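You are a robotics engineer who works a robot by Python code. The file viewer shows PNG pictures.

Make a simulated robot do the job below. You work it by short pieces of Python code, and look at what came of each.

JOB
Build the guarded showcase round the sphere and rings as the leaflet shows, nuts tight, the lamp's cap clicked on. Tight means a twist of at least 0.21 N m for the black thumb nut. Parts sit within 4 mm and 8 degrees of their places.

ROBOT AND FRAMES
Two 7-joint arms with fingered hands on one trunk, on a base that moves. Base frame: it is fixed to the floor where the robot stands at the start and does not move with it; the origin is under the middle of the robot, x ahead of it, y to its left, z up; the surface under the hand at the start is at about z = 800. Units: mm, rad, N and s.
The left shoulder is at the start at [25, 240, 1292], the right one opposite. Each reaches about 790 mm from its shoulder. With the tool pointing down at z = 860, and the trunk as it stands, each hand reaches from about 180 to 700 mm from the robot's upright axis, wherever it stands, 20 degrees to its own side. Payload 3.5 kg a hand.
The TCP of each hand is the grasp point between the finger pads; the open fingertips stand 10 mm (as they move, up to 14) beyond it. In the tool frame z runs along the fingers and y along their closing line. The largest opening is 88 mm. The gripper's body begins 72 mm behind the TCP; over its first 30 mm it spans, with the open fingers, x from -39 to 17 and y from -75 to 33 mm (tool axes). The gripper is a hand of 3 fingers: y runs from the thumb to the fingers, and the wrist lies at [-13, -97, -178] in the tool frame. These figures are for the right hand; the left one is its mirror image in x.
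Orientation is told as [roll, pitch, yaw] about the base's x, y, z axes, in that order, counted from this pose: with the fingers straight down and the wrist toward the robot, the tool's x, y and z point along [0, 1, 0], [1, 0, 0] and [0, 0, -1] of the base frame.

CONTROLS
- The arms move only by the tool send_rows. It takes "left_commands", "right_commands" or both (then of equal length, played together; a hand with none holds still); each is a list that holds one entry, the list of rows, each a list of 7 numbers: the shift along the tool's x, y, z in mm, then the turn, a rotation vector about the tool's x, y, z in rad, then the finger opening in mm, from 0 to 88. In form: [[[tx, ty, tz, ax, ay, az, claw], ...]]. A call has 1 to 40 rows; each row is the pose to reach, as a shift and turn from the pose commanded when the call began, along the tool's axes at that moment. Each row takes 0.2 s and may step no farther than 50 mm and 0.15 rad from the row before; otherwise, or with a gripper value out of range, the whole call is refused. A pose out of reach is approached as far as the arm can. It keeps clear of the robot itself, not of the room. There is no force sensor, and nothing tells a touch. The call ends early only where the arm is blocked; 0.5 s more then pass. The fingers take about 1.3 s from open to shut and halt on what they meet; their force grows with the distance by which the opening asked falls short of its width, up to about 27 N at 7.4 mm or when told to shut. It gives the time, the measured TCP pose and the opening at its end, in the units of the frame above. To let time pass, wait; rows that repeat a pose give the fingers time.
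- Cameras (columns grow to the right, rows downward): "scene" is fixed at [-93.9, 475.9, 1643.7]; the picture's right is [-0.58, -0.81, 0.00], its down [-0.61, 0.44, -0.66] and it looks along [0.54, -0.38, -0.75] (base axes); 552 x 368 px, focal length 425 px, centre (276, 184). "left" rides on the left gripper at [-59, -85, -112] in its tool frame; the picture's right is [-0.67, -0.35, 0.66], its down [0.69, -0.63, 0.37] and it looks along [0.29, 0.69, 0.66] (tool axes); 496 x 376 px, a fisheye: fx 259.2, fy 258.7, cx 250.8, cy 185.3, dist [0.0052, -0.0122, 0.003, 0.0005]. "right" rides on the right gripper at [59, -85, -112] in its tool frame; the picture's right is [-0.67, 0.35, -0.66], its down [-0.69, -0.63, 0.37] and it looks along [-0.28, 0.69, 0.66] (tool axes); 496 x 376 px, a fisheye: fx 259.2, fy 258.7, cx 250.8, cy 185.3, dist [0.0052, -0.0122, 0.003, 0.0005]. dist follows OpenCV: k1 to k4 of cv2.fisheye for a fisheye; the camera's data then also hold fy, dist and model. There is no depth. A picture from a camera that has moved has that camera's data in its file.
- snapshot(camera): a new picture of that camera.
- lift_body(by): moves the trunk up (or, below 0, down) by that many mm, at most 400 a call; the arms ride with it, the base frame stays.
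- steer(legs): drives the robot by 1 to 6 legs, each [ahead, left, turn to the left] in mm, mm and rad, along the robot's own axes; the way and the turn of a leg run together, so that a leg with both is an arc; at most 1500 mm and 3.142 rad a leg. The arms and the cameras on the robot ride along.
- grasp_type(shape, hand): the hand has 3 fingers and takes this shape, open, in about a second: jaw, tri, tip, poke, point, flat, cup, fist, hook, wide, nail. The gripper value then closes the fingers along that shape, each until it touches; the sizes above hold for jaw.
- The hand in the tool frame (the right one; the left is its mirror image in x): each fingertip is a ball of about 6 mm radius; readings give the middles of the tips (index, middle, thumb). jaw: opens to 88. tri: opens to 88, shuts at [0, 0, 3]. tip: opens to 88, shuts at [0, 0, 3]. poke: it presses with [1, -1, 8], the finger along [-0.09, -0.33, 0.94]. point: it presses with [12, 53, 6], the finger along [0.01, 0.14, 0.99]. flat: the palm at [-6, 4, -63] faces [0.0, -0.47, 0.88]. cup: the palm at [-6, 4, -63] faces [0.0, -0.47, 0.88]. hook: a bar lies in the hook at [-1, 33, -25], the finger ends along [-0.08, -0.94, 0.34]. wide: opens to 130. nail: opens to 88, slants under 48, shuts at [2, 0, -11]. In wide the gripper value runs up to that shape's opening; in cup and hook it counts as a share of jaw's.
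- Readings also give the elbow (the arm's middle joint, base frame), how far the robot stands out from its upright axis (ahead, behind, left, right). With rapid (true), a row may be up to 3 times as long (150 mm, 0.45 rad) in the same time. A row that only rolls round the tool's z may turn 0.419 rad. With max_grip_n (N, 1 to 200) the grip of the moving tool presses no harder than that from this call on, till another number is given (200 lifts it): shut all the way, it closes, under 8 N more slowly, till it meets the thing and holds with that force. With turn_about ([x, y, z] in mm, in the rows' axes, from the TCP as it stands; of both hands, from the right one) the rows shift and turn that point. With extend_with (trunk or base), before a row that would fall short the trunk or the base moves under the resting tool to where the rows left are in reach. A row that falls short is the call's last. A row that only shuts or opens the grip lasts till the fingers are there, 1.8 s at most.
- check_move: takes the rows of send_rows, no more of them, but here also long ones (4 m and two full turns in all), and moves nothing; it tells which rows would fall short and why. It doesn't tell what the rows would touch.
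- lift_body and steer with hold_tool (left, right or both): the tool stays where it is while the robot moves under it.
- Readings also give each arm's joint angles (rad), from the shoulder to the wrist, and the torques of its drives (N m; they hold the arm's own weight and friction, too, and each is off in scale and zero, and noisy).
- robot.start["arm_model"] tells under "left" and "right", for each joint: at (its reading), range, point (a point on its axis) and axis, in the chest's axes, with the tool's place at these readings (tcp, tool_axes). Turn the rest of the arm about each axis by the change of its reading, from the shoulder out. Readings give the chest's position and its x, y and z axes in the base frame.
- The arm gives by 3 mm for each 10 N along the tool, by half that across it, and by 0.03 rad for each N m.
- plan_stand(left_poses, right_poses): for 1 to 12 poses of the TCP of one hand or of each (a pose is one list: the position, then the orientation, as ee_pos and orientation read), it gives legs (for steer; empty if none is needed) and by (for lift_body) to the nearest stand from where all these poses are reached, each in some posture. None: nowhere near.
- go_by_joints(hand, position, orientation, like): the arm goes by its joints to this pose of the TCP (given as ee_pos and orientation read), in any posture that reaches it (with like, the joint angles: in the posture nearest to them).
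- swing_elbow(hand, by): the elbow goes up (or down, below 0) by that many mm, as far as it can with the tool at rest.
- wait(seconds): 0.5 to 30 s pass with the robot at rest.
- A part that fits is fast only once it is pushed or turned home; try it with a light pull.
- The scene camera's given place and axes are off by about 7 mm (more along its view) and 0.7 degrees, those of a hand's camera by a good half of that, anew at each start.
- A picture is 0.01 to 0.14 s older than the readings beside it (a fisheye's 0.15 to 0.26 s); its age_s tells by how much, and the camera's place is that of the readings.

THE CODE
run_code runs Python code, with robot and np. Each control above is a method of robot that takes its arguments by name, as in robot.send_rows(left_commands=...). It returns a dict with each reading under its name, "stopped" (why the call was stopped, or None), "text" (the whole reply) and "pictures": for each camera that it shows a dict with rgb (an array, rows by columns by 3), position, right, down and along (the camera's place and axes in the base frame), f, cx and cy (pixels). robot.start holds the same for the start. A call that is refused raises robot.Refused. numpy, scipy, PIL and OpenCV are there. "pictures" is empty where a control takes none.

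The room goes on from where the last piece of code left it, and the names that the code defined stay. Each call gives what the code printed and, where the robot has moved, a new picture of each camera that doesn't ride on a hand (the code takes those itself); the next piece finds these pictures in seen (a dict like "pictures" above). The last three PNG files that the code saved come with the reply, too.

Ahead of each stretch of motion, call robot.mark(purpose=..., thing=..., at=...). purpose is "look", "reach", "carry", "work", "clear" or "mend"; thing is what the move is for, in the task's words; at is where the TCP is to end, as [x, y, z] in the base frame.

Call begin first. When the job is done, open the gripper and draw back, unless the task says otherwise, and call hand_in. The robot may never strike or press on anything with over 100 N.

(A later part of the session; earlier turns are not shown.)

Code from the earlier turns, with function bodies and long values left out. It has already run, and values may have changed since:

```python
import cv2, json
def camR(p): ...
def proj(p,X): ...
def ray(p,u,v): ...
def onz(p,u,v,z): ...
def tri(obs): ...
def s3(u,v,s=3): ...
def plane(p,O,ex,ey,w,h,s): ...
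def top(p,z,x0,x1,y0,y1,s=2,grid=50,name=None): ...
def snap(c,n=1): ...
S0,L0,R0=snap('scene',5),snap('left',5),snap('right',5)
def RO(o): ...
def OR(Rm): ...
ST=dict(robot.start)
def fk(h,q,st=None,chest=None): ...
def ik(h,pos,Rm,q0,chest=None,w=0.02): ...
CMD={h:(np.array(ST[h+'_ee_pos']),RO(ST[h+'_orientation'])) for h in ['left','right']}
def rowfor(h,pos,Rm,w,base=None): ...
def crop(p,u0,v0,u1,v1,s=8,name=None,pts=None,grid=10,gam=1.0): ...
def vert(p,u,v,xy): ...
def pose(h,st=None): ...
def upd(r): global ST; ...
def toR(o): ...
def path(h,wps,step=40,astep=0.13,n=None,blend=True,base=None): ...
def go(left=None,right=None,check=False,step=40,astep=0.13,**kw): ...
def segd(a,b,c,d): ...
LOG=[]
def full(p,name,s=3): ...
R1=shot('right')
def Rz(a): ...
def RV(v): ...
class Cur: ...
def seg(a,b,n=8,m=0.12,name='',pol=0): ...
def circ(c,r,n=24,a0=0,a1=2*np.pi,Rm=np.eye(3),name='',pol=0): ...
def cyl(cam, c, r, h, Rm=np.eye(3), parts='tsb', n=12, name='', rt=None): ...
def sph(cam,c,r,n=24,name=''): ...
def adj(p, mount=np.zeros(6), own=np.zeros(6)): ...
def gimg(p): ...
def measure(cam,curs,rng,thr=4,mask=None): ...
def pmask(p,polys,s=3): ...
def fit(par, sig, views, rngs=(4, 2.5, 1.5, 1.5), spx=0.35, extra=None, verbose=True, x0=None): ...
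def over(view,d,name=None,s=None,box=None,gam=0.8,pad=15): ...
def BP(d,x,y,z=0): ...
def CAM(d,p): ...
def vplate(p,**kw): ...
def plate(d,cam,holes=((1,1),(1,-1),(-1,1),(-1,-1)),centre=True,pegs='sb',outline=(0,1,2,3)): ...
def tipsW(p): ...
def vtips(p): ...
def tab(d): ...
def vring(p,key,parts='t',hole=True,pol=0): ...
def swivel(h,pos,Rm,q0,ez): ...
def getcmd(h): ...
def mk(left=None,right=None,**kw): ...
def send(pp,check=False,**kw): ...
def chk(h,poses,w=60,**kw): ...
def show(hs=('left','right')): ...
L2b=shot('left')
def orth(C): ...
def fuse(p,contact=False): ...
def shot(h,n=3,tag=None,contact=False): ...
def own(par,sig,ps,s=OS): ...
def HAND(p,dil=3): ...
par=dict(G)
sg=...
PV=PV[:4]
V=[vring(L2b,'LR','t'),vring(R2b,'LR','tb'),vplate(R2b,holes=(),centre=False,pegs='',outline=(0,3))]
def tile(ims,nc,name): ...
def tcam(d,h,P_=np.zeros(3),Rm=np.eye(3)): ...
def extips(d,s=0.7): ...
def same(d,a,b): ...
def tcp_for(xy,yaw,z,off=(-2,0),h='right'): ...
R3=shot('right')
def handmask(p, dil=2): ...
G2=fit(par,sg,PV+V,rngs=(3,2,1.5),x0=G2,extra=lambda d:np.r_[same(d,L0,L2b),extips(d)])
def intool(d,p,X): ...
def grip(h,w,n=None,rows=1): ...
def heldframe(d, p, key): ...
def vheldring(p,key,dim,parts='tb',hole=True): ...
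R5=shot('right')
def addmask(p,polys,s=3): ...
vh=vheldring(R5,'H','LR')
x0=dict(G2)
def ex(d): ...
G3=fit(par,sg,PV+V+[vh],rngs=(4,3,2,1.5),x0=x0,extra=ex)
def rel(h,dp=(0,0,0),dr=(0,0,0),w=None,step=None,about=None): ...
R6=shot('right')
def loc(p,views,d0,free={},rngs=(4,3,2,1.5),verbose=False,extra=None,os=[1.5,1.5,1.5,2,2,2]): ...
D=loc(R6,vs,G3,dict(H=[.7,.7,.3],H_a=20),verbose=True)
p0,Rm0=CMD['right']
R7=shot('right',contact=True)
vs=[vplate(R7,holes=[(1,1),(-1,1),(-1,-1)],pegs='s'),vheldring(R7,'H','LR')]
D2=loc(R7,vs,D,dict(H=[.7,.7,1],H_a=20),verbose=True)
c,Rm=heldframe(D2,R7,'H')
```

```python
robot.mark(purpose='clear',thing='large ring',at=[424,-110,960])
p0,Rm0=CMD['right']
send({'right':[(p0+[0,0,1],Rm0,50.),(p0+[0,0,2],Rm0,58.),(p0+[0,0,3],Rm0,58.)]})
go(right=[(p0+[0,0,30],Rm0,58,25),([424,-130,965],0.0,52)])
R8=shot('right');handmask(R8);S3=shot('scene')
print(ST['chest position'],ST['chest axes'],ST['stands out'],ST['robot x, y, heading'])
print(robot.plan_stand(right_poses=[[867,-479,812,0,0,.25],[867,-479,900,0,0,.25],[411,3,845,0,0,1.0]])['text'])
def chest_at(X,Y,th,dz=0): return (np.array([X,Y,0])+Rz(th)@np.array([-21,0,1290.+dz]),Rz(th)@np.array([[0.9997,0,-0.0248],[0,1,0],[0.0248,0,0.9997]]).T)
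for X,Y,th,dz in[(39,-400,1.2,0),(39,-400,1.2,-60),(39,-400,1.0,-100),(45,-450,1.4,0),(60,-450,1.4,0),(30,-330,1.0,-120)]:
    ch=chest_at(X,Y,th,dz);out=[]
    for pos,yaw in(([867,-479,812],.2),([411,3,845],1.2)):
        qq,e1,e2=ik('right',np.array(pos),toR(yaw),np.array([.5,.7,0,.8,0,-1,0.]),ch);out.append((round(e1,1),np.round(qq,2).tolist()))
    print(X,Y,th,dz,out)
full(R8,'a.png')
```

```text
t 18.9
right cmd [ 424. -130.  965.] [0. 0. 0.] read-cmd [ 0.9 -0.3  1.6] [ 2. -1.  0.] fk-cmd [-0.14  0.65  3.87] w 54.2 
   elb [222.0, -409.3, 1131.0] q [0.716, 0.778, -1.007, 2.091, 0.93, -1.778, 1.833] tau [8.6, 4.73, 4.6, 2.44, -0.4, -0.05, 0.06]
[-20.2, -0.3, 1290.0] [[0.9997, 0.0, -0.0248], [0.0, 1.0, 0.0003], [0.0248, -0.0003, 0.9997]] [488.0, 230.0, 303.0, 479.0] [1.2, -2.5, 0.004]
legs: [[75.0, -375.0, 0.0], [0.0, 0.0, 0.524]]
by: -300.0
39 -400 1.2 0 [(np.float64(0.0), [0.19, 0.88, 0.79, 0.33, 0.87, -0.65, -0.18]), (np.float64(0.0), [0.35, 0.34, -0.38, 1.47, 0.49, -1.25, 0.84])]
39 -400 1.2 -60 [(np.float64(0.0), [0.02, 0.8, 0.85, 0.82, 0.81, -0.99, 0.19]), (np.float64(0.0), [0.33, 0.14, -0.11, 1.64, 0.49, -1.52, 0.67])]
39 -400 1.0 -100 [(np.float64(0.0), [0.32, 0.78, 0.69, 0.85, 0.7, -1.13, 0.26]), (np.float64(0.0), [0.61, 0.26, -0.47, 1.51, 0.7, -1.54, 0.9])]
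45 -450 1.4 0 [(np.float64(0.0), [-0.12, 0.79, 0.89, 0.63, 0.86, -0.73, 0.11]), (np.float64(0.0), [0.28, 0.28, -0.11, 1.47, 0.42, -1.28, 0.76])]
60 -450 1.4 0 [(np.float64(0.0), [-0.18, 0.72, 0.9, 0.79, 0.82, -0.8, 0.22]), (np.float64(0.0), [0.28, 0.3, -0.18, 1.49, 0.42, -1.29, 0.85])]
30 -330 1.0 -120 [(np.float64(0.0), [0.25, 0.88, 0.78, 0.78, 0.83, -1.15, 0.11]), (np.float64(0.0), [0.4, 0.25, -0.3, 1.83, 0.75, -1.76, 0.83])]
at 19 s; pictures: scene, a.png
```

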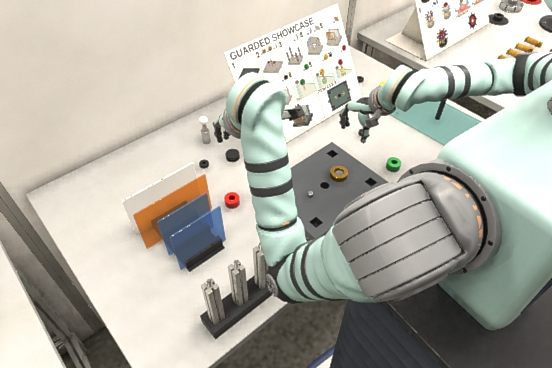

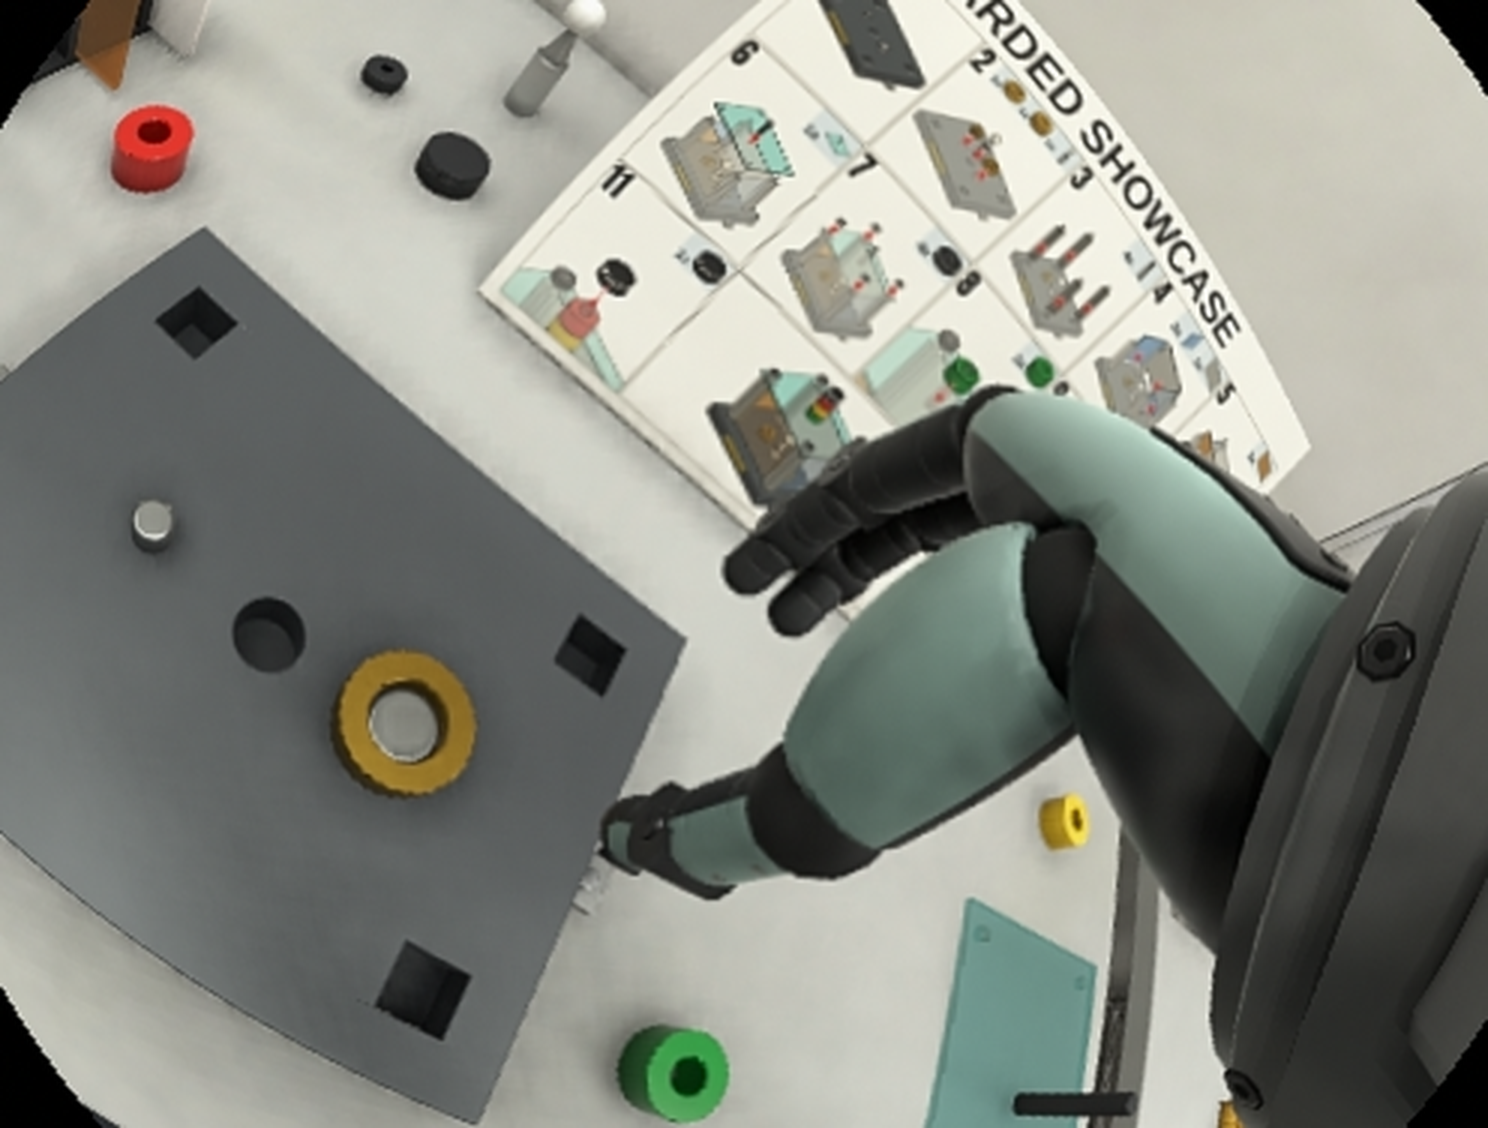

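```python
def leg_to(X,Y,th):
    x,y,t=ST['robot x, y, heading'];dt=th-t;d=Rz(-t-dt/2)[:2,:2]@np.array([X-x,Y-y]);s=np.sinc(dt/2/np.pi)
    return [float(d[0]/s),float(d[1]/s),float(dt)]
def drive(X,Y,th,**kw):
    lg=leg_to(X,Y,th);r=upd(robot.steer(legs=[lg],**kw));print('leg',np.round(lg,2),'stopped',r['stopped'],'|',r['text'].split('t:')[0],ST['robot x, y, heading'],ST['stands out'],ST['chest position'])
    for h in('left','right'):getcmd(h)
robot.mark(purpose='reach',thing='small ring',at=[867,-479,814])
drive(58,-440,1.35)
show();R9=shot('right');handmask(R9);L3=shot('left');handmask(L3);S4=shot('scene');full(S4,'a.png');full(R9,'b.png');full(L3,'c.png')
```

```text
leg [-248.11 -406.6     1.35] stopped None |  [38.5, -443.4, 1.314] [488.0, 242.0, 302.0, 480.0] [36.1, -460.8, 1290.7]
left cmd [ -41.86   19.44 1085.68] [  -0.     1.5 1311.3] mrad; minus reading [-1.86 -0.26  0.08  2.16 -1.61  1.27] rms 0.19
right cmd [274.97 -62.56 966.92] [   0.7   -1.8 1312.7] mrad; minus reading [-1.63  0.54  0.22 -0.49 -1.23  0.72] rms 0.24
t 22.4
left cmd [ -41.86   19.44 1085.68] [-0.    0.    1.31] read-cmd [ 1.86  0.26 -0.08] [-2.  2. -1.] fk-cmd [ 1.39 -1.03  1.02] w 87.7 
   elb [-157.4, -211.1, 1026.7] q [0.435, 0.066, -0.009, 2.258, 1.152, -2.695, 1.288] tau [13.32, 0.73, 0.58, 3.43, 0.22, 0.07, -0.22]
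right cmd [274.97 -62.56 966.92] [ 0.   -0.    1.31] read-cmd [ 1.63 -0.54 -0.22] [ 0.  1. -1.] fk-cmd [ 0.02 -1.3   2.37] w 54.2 
   elb [491.4, -328.7, 1132.2] q [0.717, 0.777, -1.007, 2.087, 0.932, -1.778, 1.829] tau [9.15, 4.04, 5.02, 2.92, -0.34, -0.13, 0.09]
at 22 s; pictures: scene, a.png, b.png, c.png
```

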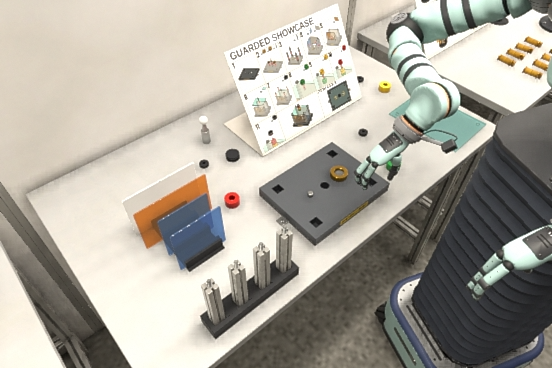

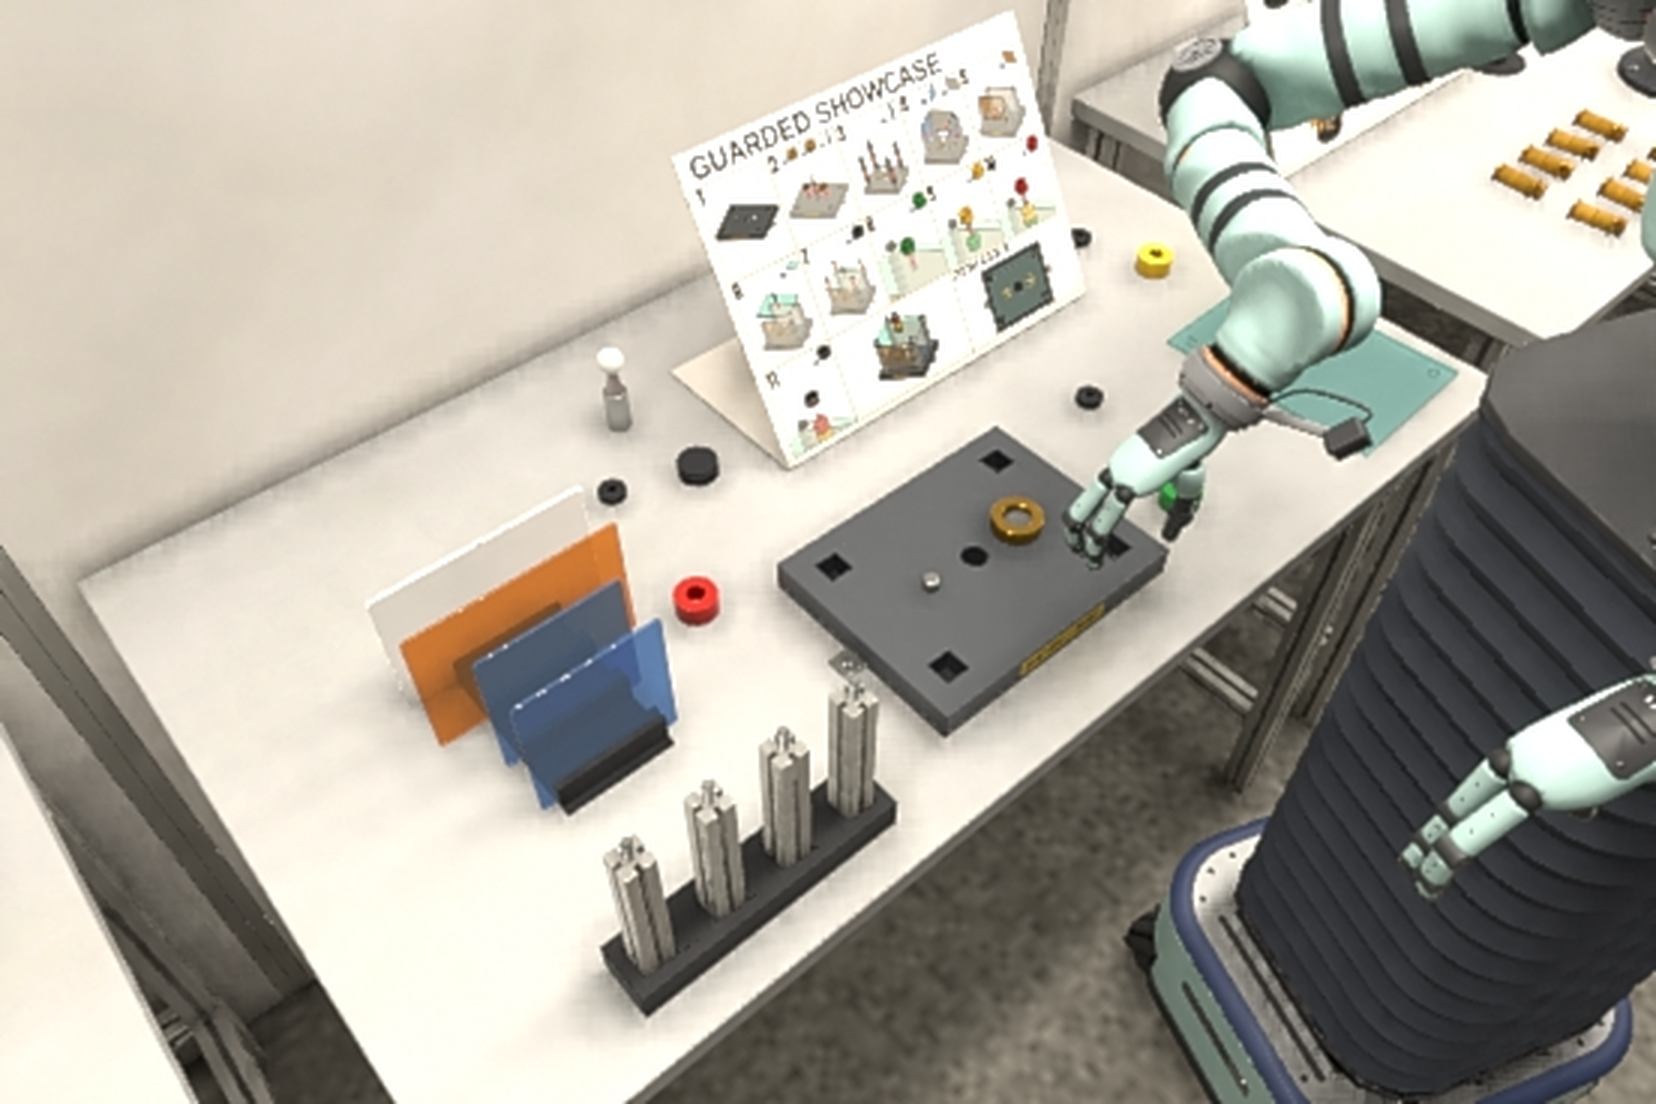

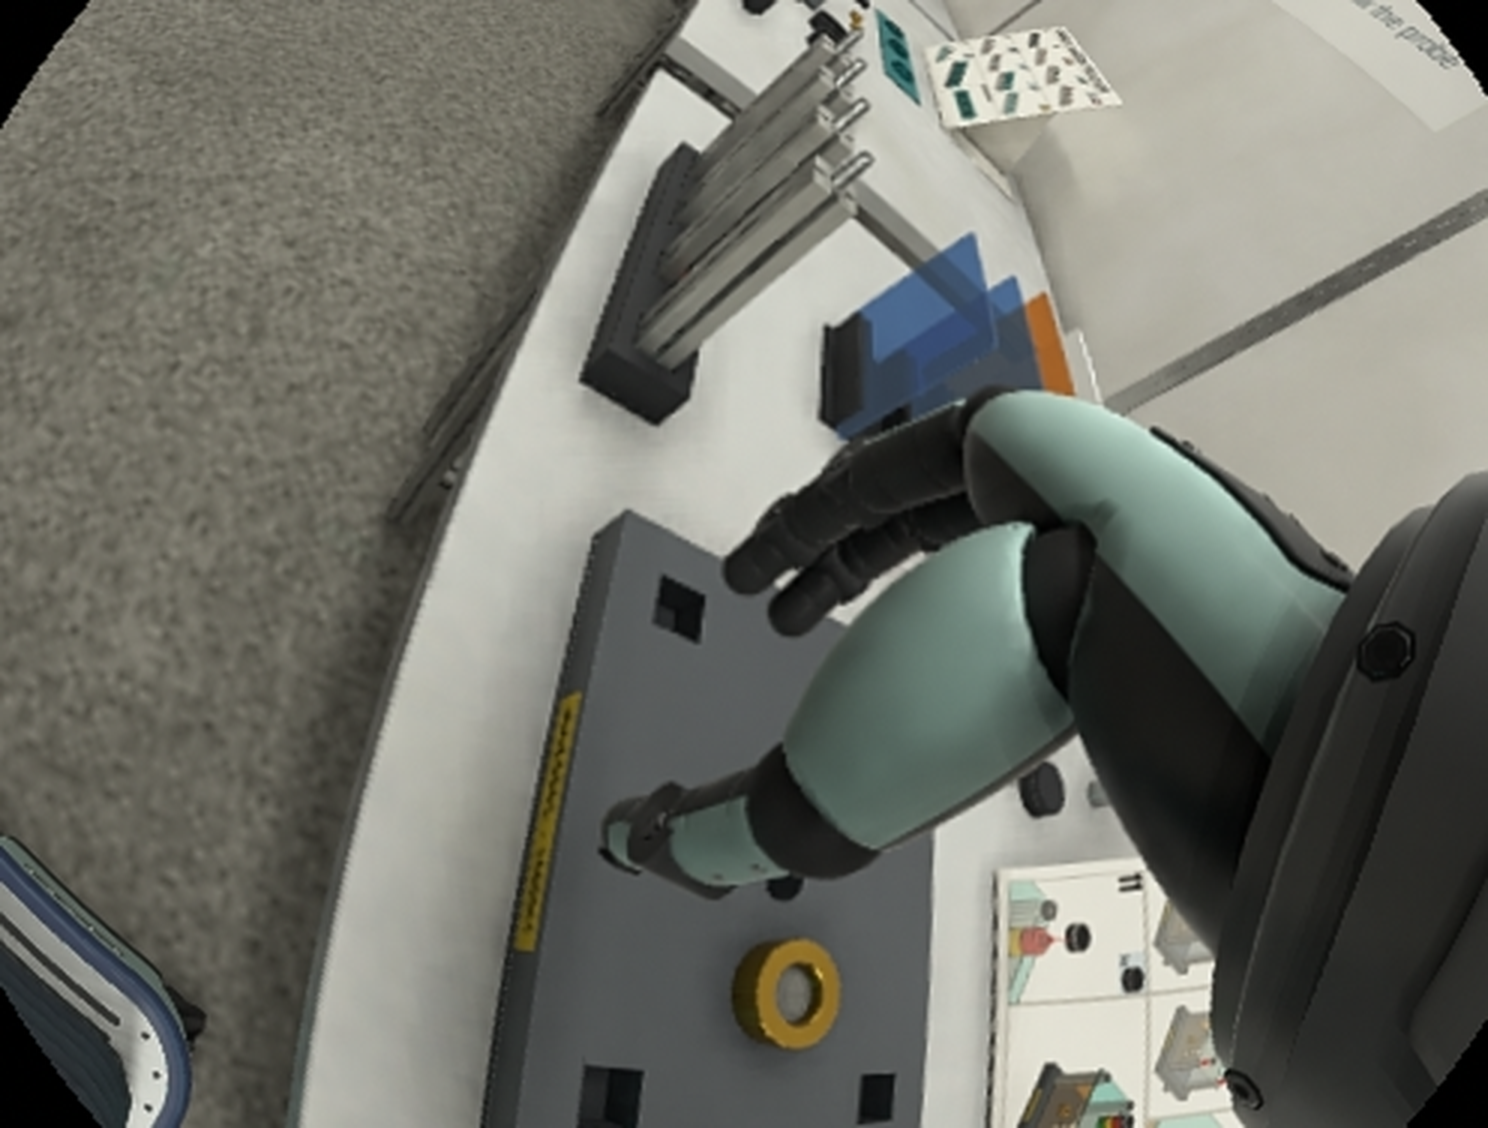

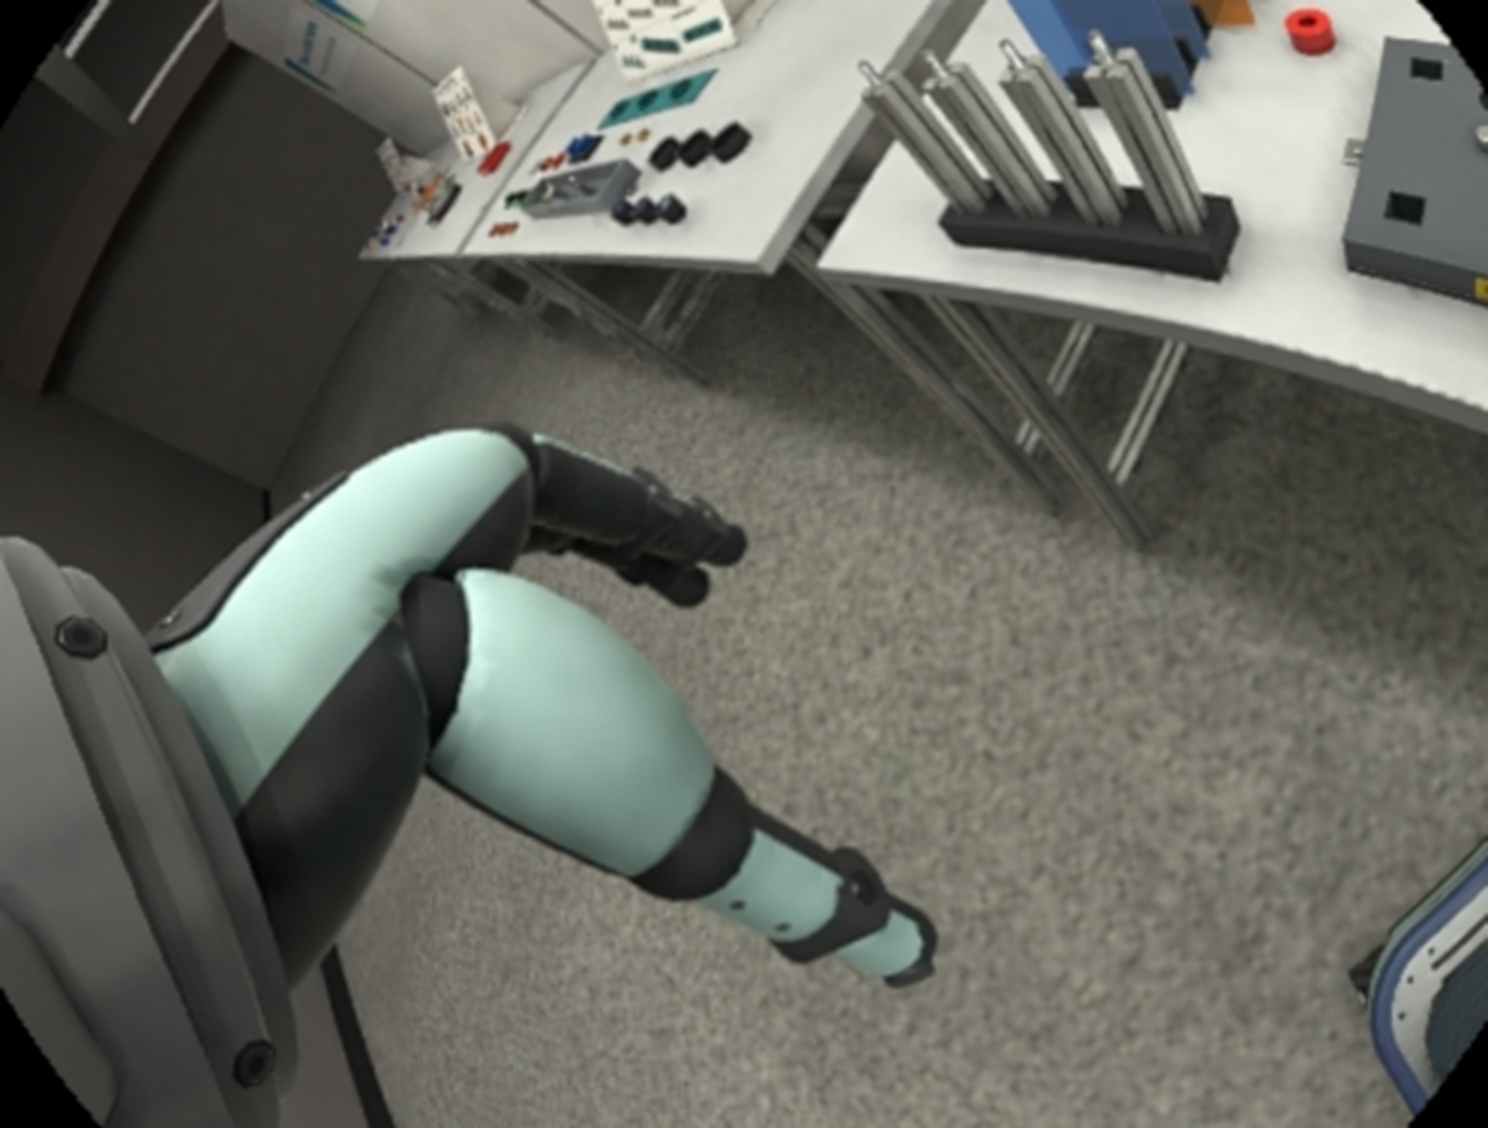

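```python
vs=[vplate(R9,holes=[(1,-1),(-1,1),(-1,-1)],pegs='',centre=False,outline=(1,3))]
D=loc(R9,vs,G3,rngs=(8,5,3,2,1.5),verbose=True,os=[3,3,2,3,3,5]);over(vs[0],D,'a.png')
vs=[vplate(R8,pegs='s')];D=loc(R8,vs,G3,rngs=(5,3,2,1.5),verbose=True)
sr=onz(CAM(G3,R1),311,134.5,808);print('small ring',sr)
wp=[([480,-380,965],0.7,52),([640,-490,940],0.3,52),([790,-490,890],0.25,52)]
go(right=wp,check=True)
print(chk('right',[(w[0],w[1]) for w in wp]+[([sr[0],sr[1],850],.25),([sr[0],sr[1],814],.25)]))
print(chk('right',[(w[0],w[1]) for w in wp]+[([sr[0]+12,sr[1],850],.25),([sr[0]+12,sr[1],814],.25)]))
```

```text
n/med px [(80, 0.11)]
  o17 [-1.39 -0.16  0.18 -1.33 -2.77 -1.78] ± [0.32 0.76 0.5  2.04 1.39 1.29]
n/med px [(149, 0.09)]
  o15 [-1.12  0.68  2.02  0.26  0.3   1.03] ± [0.34 0.33 0.19 1.04 1.27 0.59]
small ring [ 852.87 -476.97  808.  ]
20 rows: right hand would fall short: row 6, 7, 8, 9, 10, 11, 12, 13, 14, 15 (row 6: joint 4 at its end (1 is at the shoulder); short by 17.0 mm and 0.035 rad; another posture of the arm reaches the last pose; with extend_with the robot looks for a place from which the rows are in reach)
right fingertips at the last pose, as now bent (base frame): [[820.0, -477.0, 886.0], [823.0, -491.0, 887.0], [758.0, -498.0, 887.0]]
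right hand would fall short: row 1, 2 (row 1: joint 4 at its end (1 is at the shoulder); short by 184.0 mm and 0.297 rad; another posture of the arm reaches the last pose; with extend_with the robot looks for a place from which the rows are in reach)
right hand would fall short: row 1, 2 (row 1: joint 4 at its end (1 is at the shoulder); short by 184.0 mm and 0.297 rad; another posture of the arm reaches the last pose; with extend_with the robot looks for a place from which the rows are in reach)
at 22 s; pictures: scene, a.png
```

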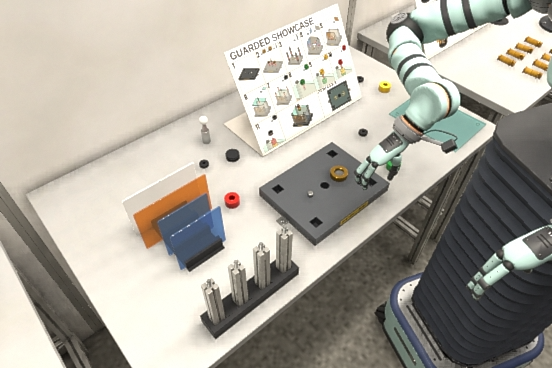

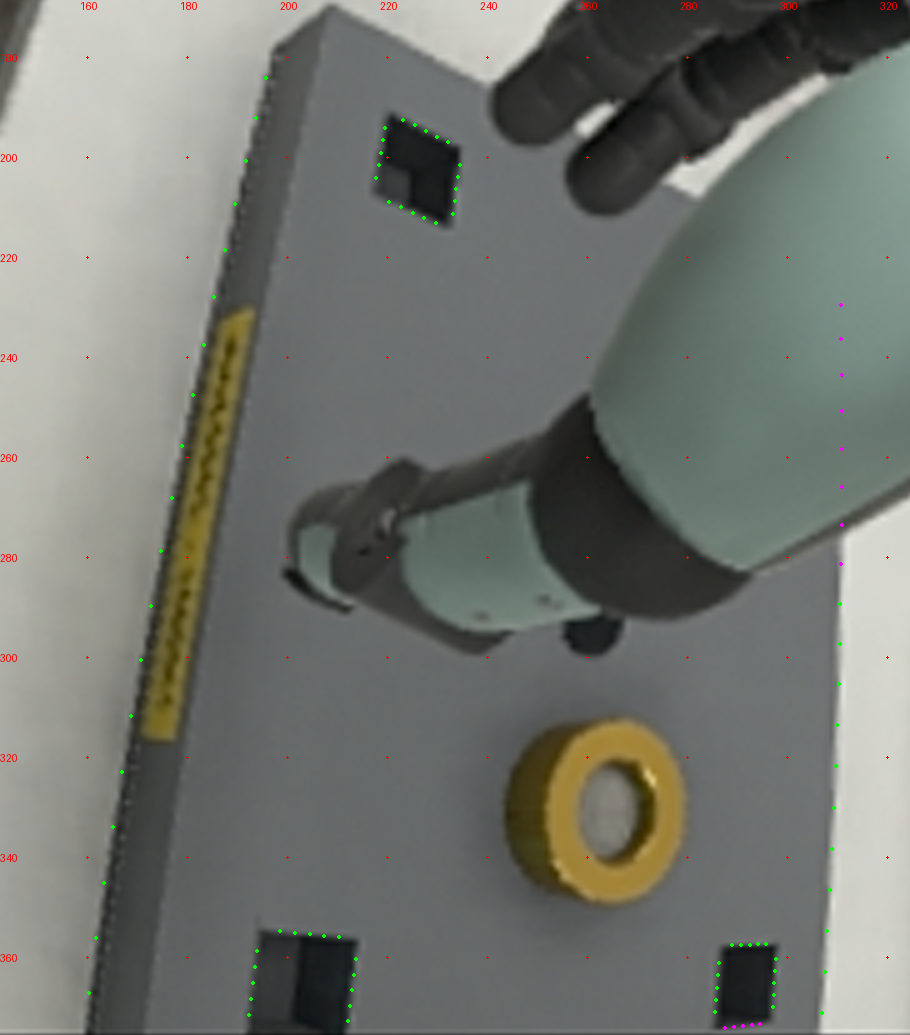

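```python
wp=[([460,-150,925],0.9,52),([580,-330,900],0.5,52),([660,-475,895],0.28,52),([795,-485,880],0.25,52)]
go(right=wp,check=True)
for dx in(0,15):go(right=wp+[([sr[0]+dx,sr[1],850],.25),([sr[0]+dx,sr[1],814],.25)],check=True)
```

```text
20 rows: every row is in reach
right fingertips at the last pose, as now bent (base frame): [[825.0, -472.0, 876.0], [828.0, -486.0, 877.0], [763.0, -493.0, 877.0]]
22 rows: every row is in reach
right fingertips at the last pose, as now bent (base frame): [[883.0, -464.0, 810.0], [886.0, -478.0, 811.0], [821.0, -485.0, 811.0]]
23 rows: every row is in reach
right fingertips at the last pose, as now bent (base frame): [[898.0, -464.0, 810.0], [901.0, -478.0, 811.0], [836.0, -485.0, 811.0]]
at 22 s; pictures: scene
```

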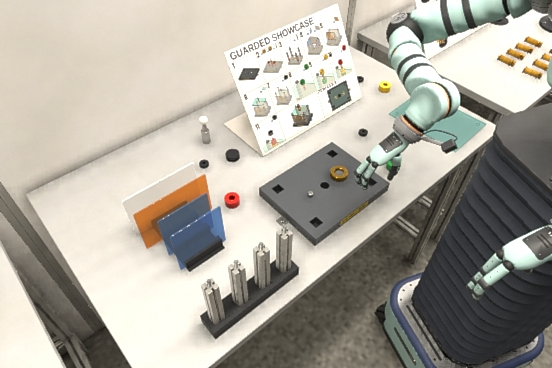

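```python
wp=[([460,-150,925],0.9,52),([580,-330,900],0.5,52),([660,-475,895],0.28,52),([825,-482,862],0.25,52)]
go(right=wp,step=45)
R10=shot('right');handmask(R10);full(R10,'a.png');top(CAM(G3,R10),800,650,1000,-700,-300,s=3,name='b.png')
```

```text
t 27.3
right cmd [ 825. -482.  862.] [0.   0.   0.25] read-cmd [-1.9  2.4  1.2] [1. 1. 2.] fk-cmd [-2.86  0.58  1.79] w 54.2 
   elb [568.0, -565.0, 1274.5] q [-0.154, 1.593, -1.009, 1.18, 0.188, -0.143, 2.368] tau [0.8, 15.51, 2.1, -2.64, -0.04, -0.2, 0.03]
at 27 s; pictures: scene, a.png, b.png
```

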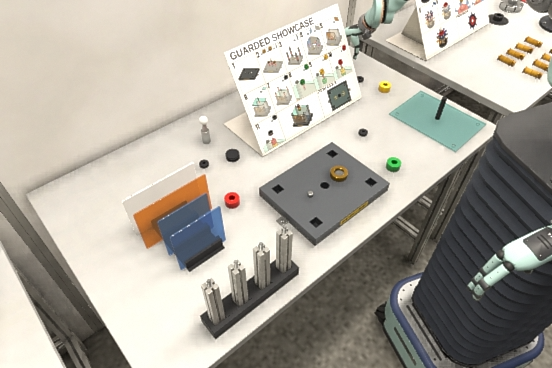

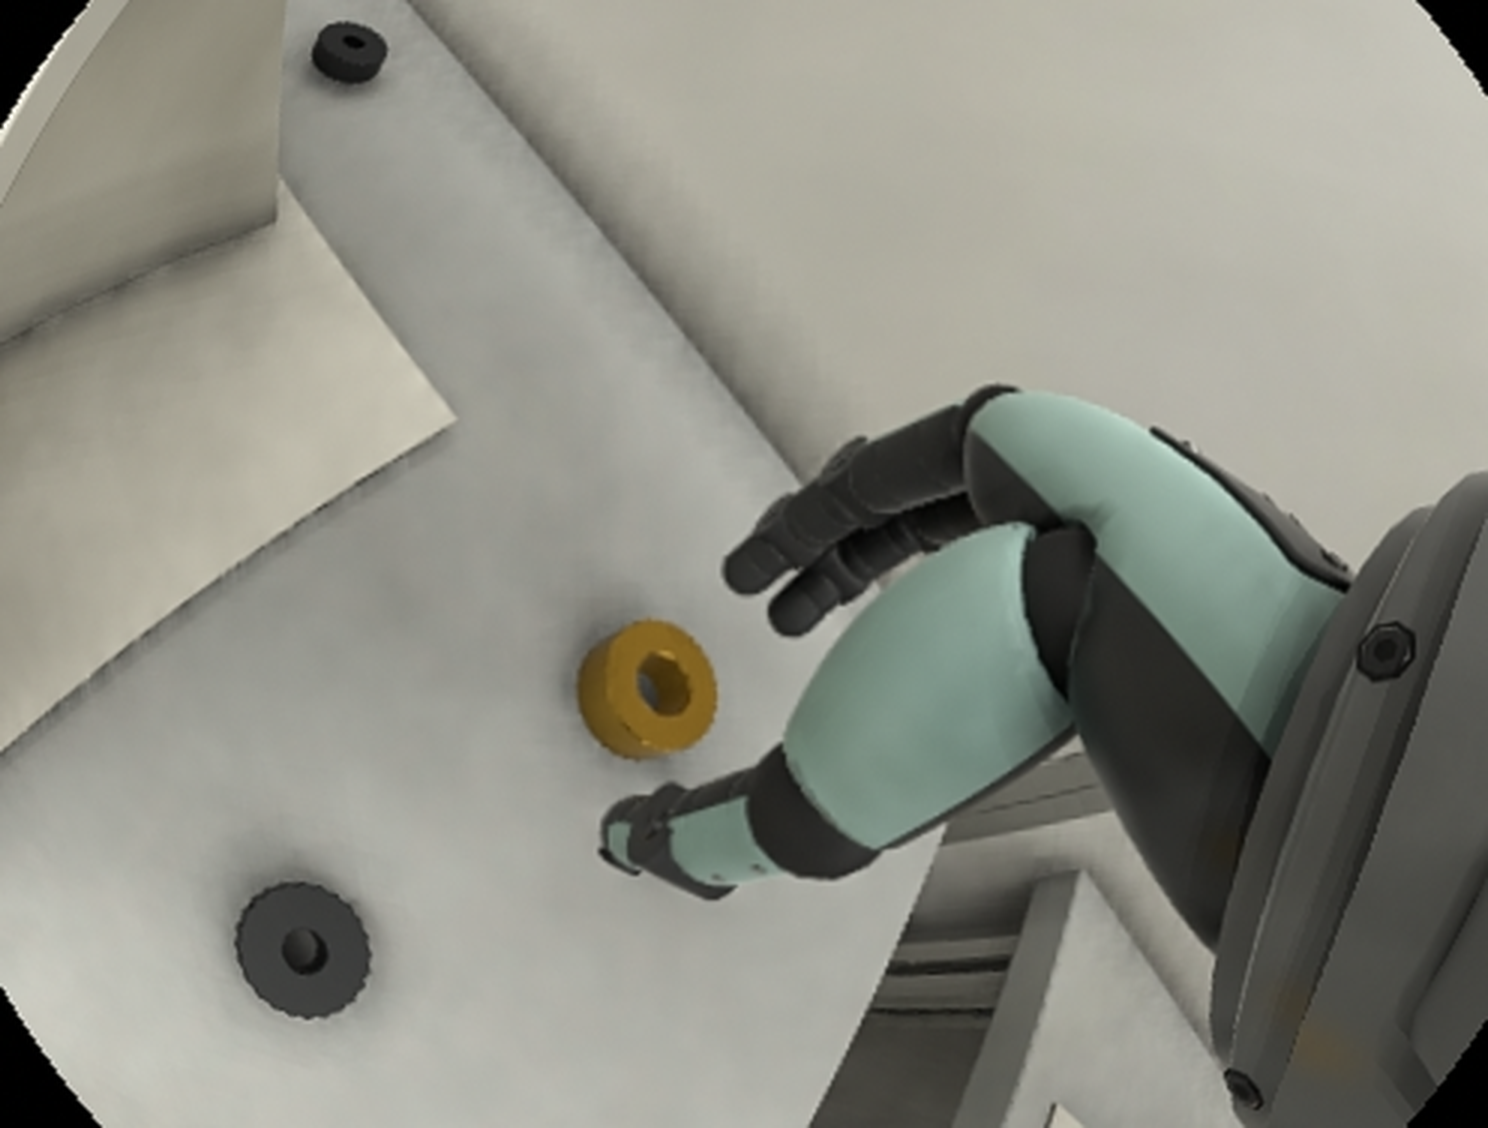

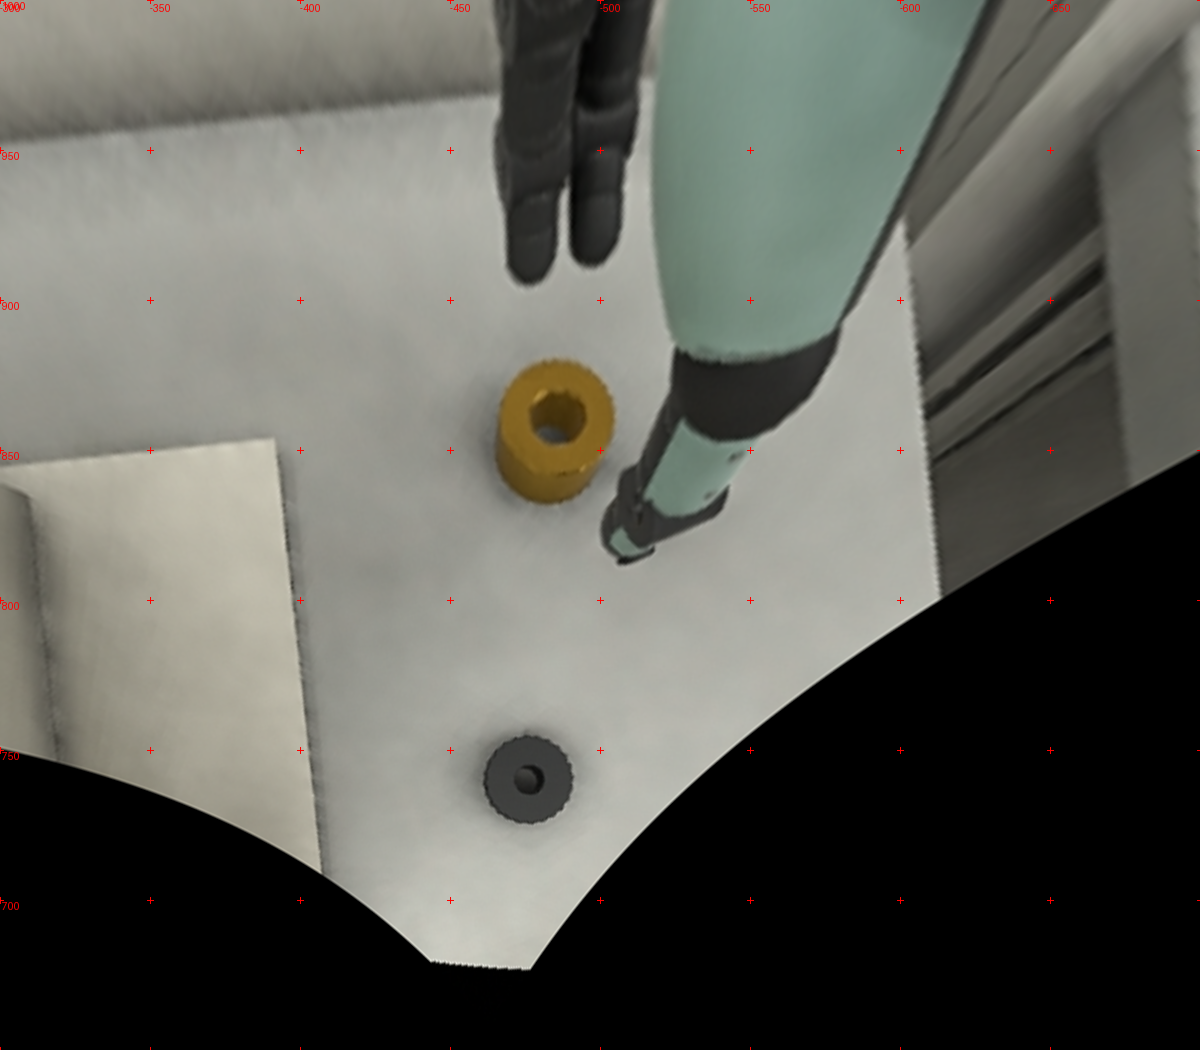

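```python
c=CAM(G3,R10)
print('nut4',onz(c,*s3(353,42),811),'nut3',onz(c,*s3(304,950),811))
for n,uv in dict(basecorner=(457,420),baseedge=(0,752),strutcorner=(277,220),strutfoot=(0,345),wall1=(410,0),wall2=(805,480)).items():print(n,onz(c,*s3(*uv),801))
D=dict(G3);D['bh']=D['B'][2]-800.3
D.update(SR=onz(c,*s3(663,686),816)[:2],SR_r=17.3,SR_h=16.,SR_i=8.5,N3=onz(c,*s3(304,950),811)[:2],N3_r=13.8,N3_h=11.,N3_i=4.5)
vs=[vring(R10,'SR','tb'),vring(R10,'N3','t')]
D=fit(D,dict(SR=4,SR_r=2,SR_h=2,SR_i=2,N3=4,N3_r=2,N3_i=2),vs)
tile([over(vs[0],D),over(vs[1],D)],2,'a.png');crop(R10,60,0,170,90,10,'b.png')
print(chk('right',[([D['SR'][0],D['SR'][1],830],.25),([D['SR'][0],D['SR'][1],813],.25)]))
```

```text
nut4 [ 890.32 -238.95  811.  ] nut3 [ 739.43 -474.54  811.  ]
basecorner [ 852.88 -392.12  801.  ]
baseedge [ 708.62 -407.54  801.  ]
strutcorner [ 834.69 -309.94  801.  ]
strutfoot [ 745.73 -320.32  801.  ]
wall1 [ 942.74 -195.45  801.  ]
wall2 [ 971.   -465.24  801.  ]
n/med px [(58, 0.21), (43, 0.21)]
  SR [ 849.28 -482.73] ± [0.17 0.08]
  SR_r 17.72 ± 0.09
  SR_h 14.61 ± 0.27
  SR_i 8.2 ± 0.11
  N3 [ 739.34 -474.5 ] ± [0.05 0.06]
  N3_r 13.85 ± 0.05
  N3_i 4.72 ± 0.06
every row is in reach
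at 27 s; pictures: scene, b.png
```

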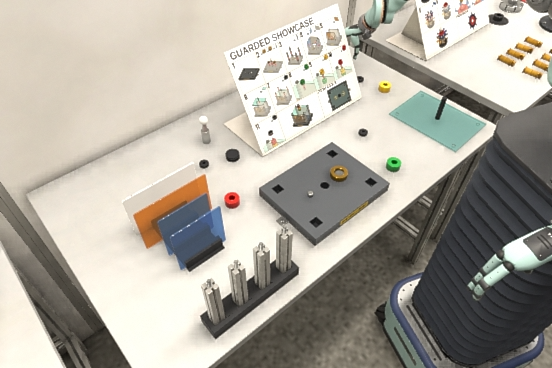

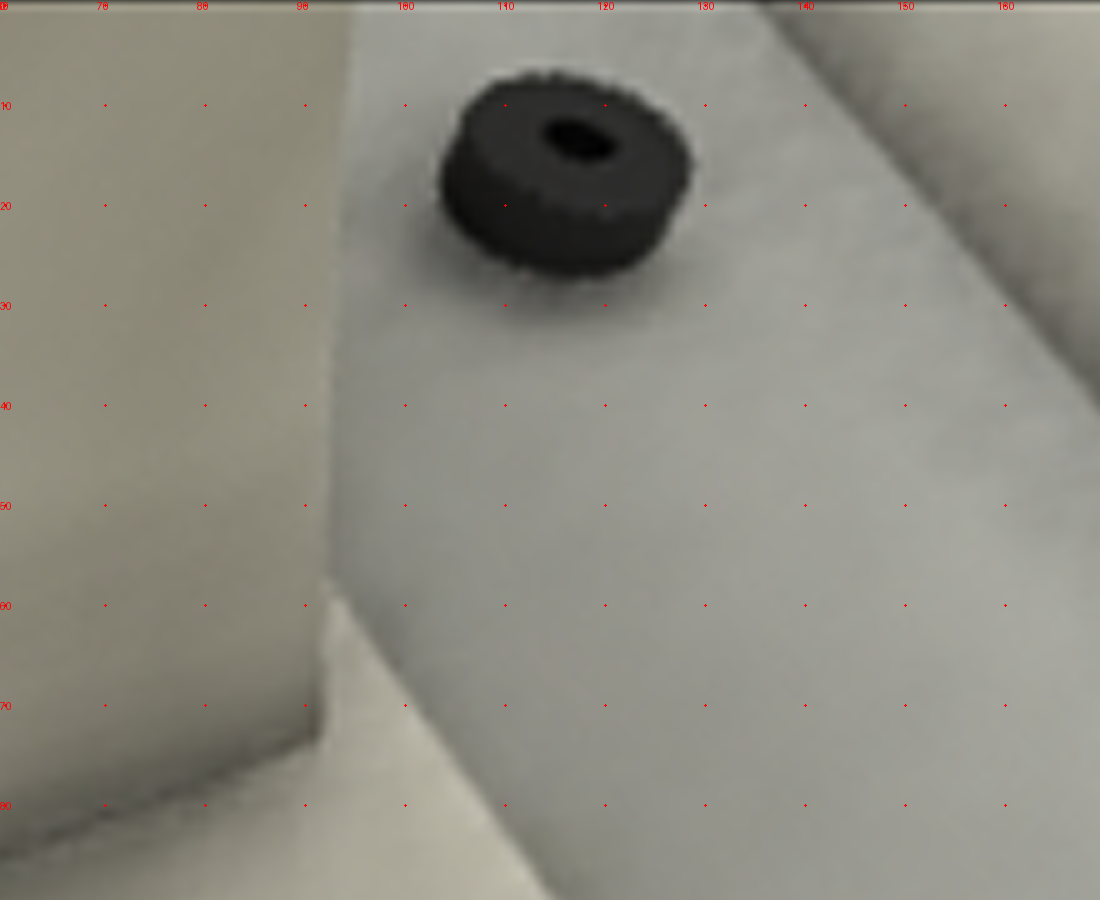

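```python
DS=D
g=tcp_for(D['SR'],.25,812.5,off=(-1,0))
robot.mark(purpose='reach',thing='small ring',at=g.tolist())
go(right=[(g+[-3,0,22],.25,52,25),(g,.25,52,15)])
R11=shot('right');handmask(R11)
vs=[vring(R10,'SR','tb'),vring(R11,'SR','tb')]
D=loc([R10,R11],vs,DS,dict(SR=4,SR_r=2,SR_h=2,SR_i=2),verbose=True,os=[1,1,1,1.5,1.5,1.5])
print(intool(D,R11,np.r_[D['SR'],tab(D)]))
over(vs[1],D,'b.png',box=(170,160,300,310));full(R11,'a.png')
```

```text
t 28.4
right cmd [ 849.03 -481.76  812.5 ] [0.   0.   0.25] read-cmd [0.87 2.16 0.4 ] [1. 1. 2.] fk-cmd [-0.73  0.64  1.35] w 54.2 
   elb [559.7, -535.8, 1202.5] q [0.077, 1.353, -1.243, 0.756, 0.188, 0.056, 2.26] tau [0.68, 16.0, 1.52, -3.1, 0.0, -0.21, 0.07]
n/med px [(58, 0.19), (39, 0.37)]
  SR [ 848.93 -483.24] ± [0.89 0.74]
  SR_r 17.82 ± 0.11
  SR_h 14.35 ± 0.18
  SR_i 8.13 ± 0.08
  o20 [-0.47 -0.39  0.05 -0.4   0.22 -0.14] ± [0.75 0.72 0.84 1.46 1.45 1.49]
  o21 [ 0.49  0.42 -0.15 -0.04 -0.02  0.13] ± [0.74 0.72 0.69 1.48 1.46 1.49]
[-2.62 -1.82 12.16]
at 28 s; pictures: scene, b.png, a.png
```

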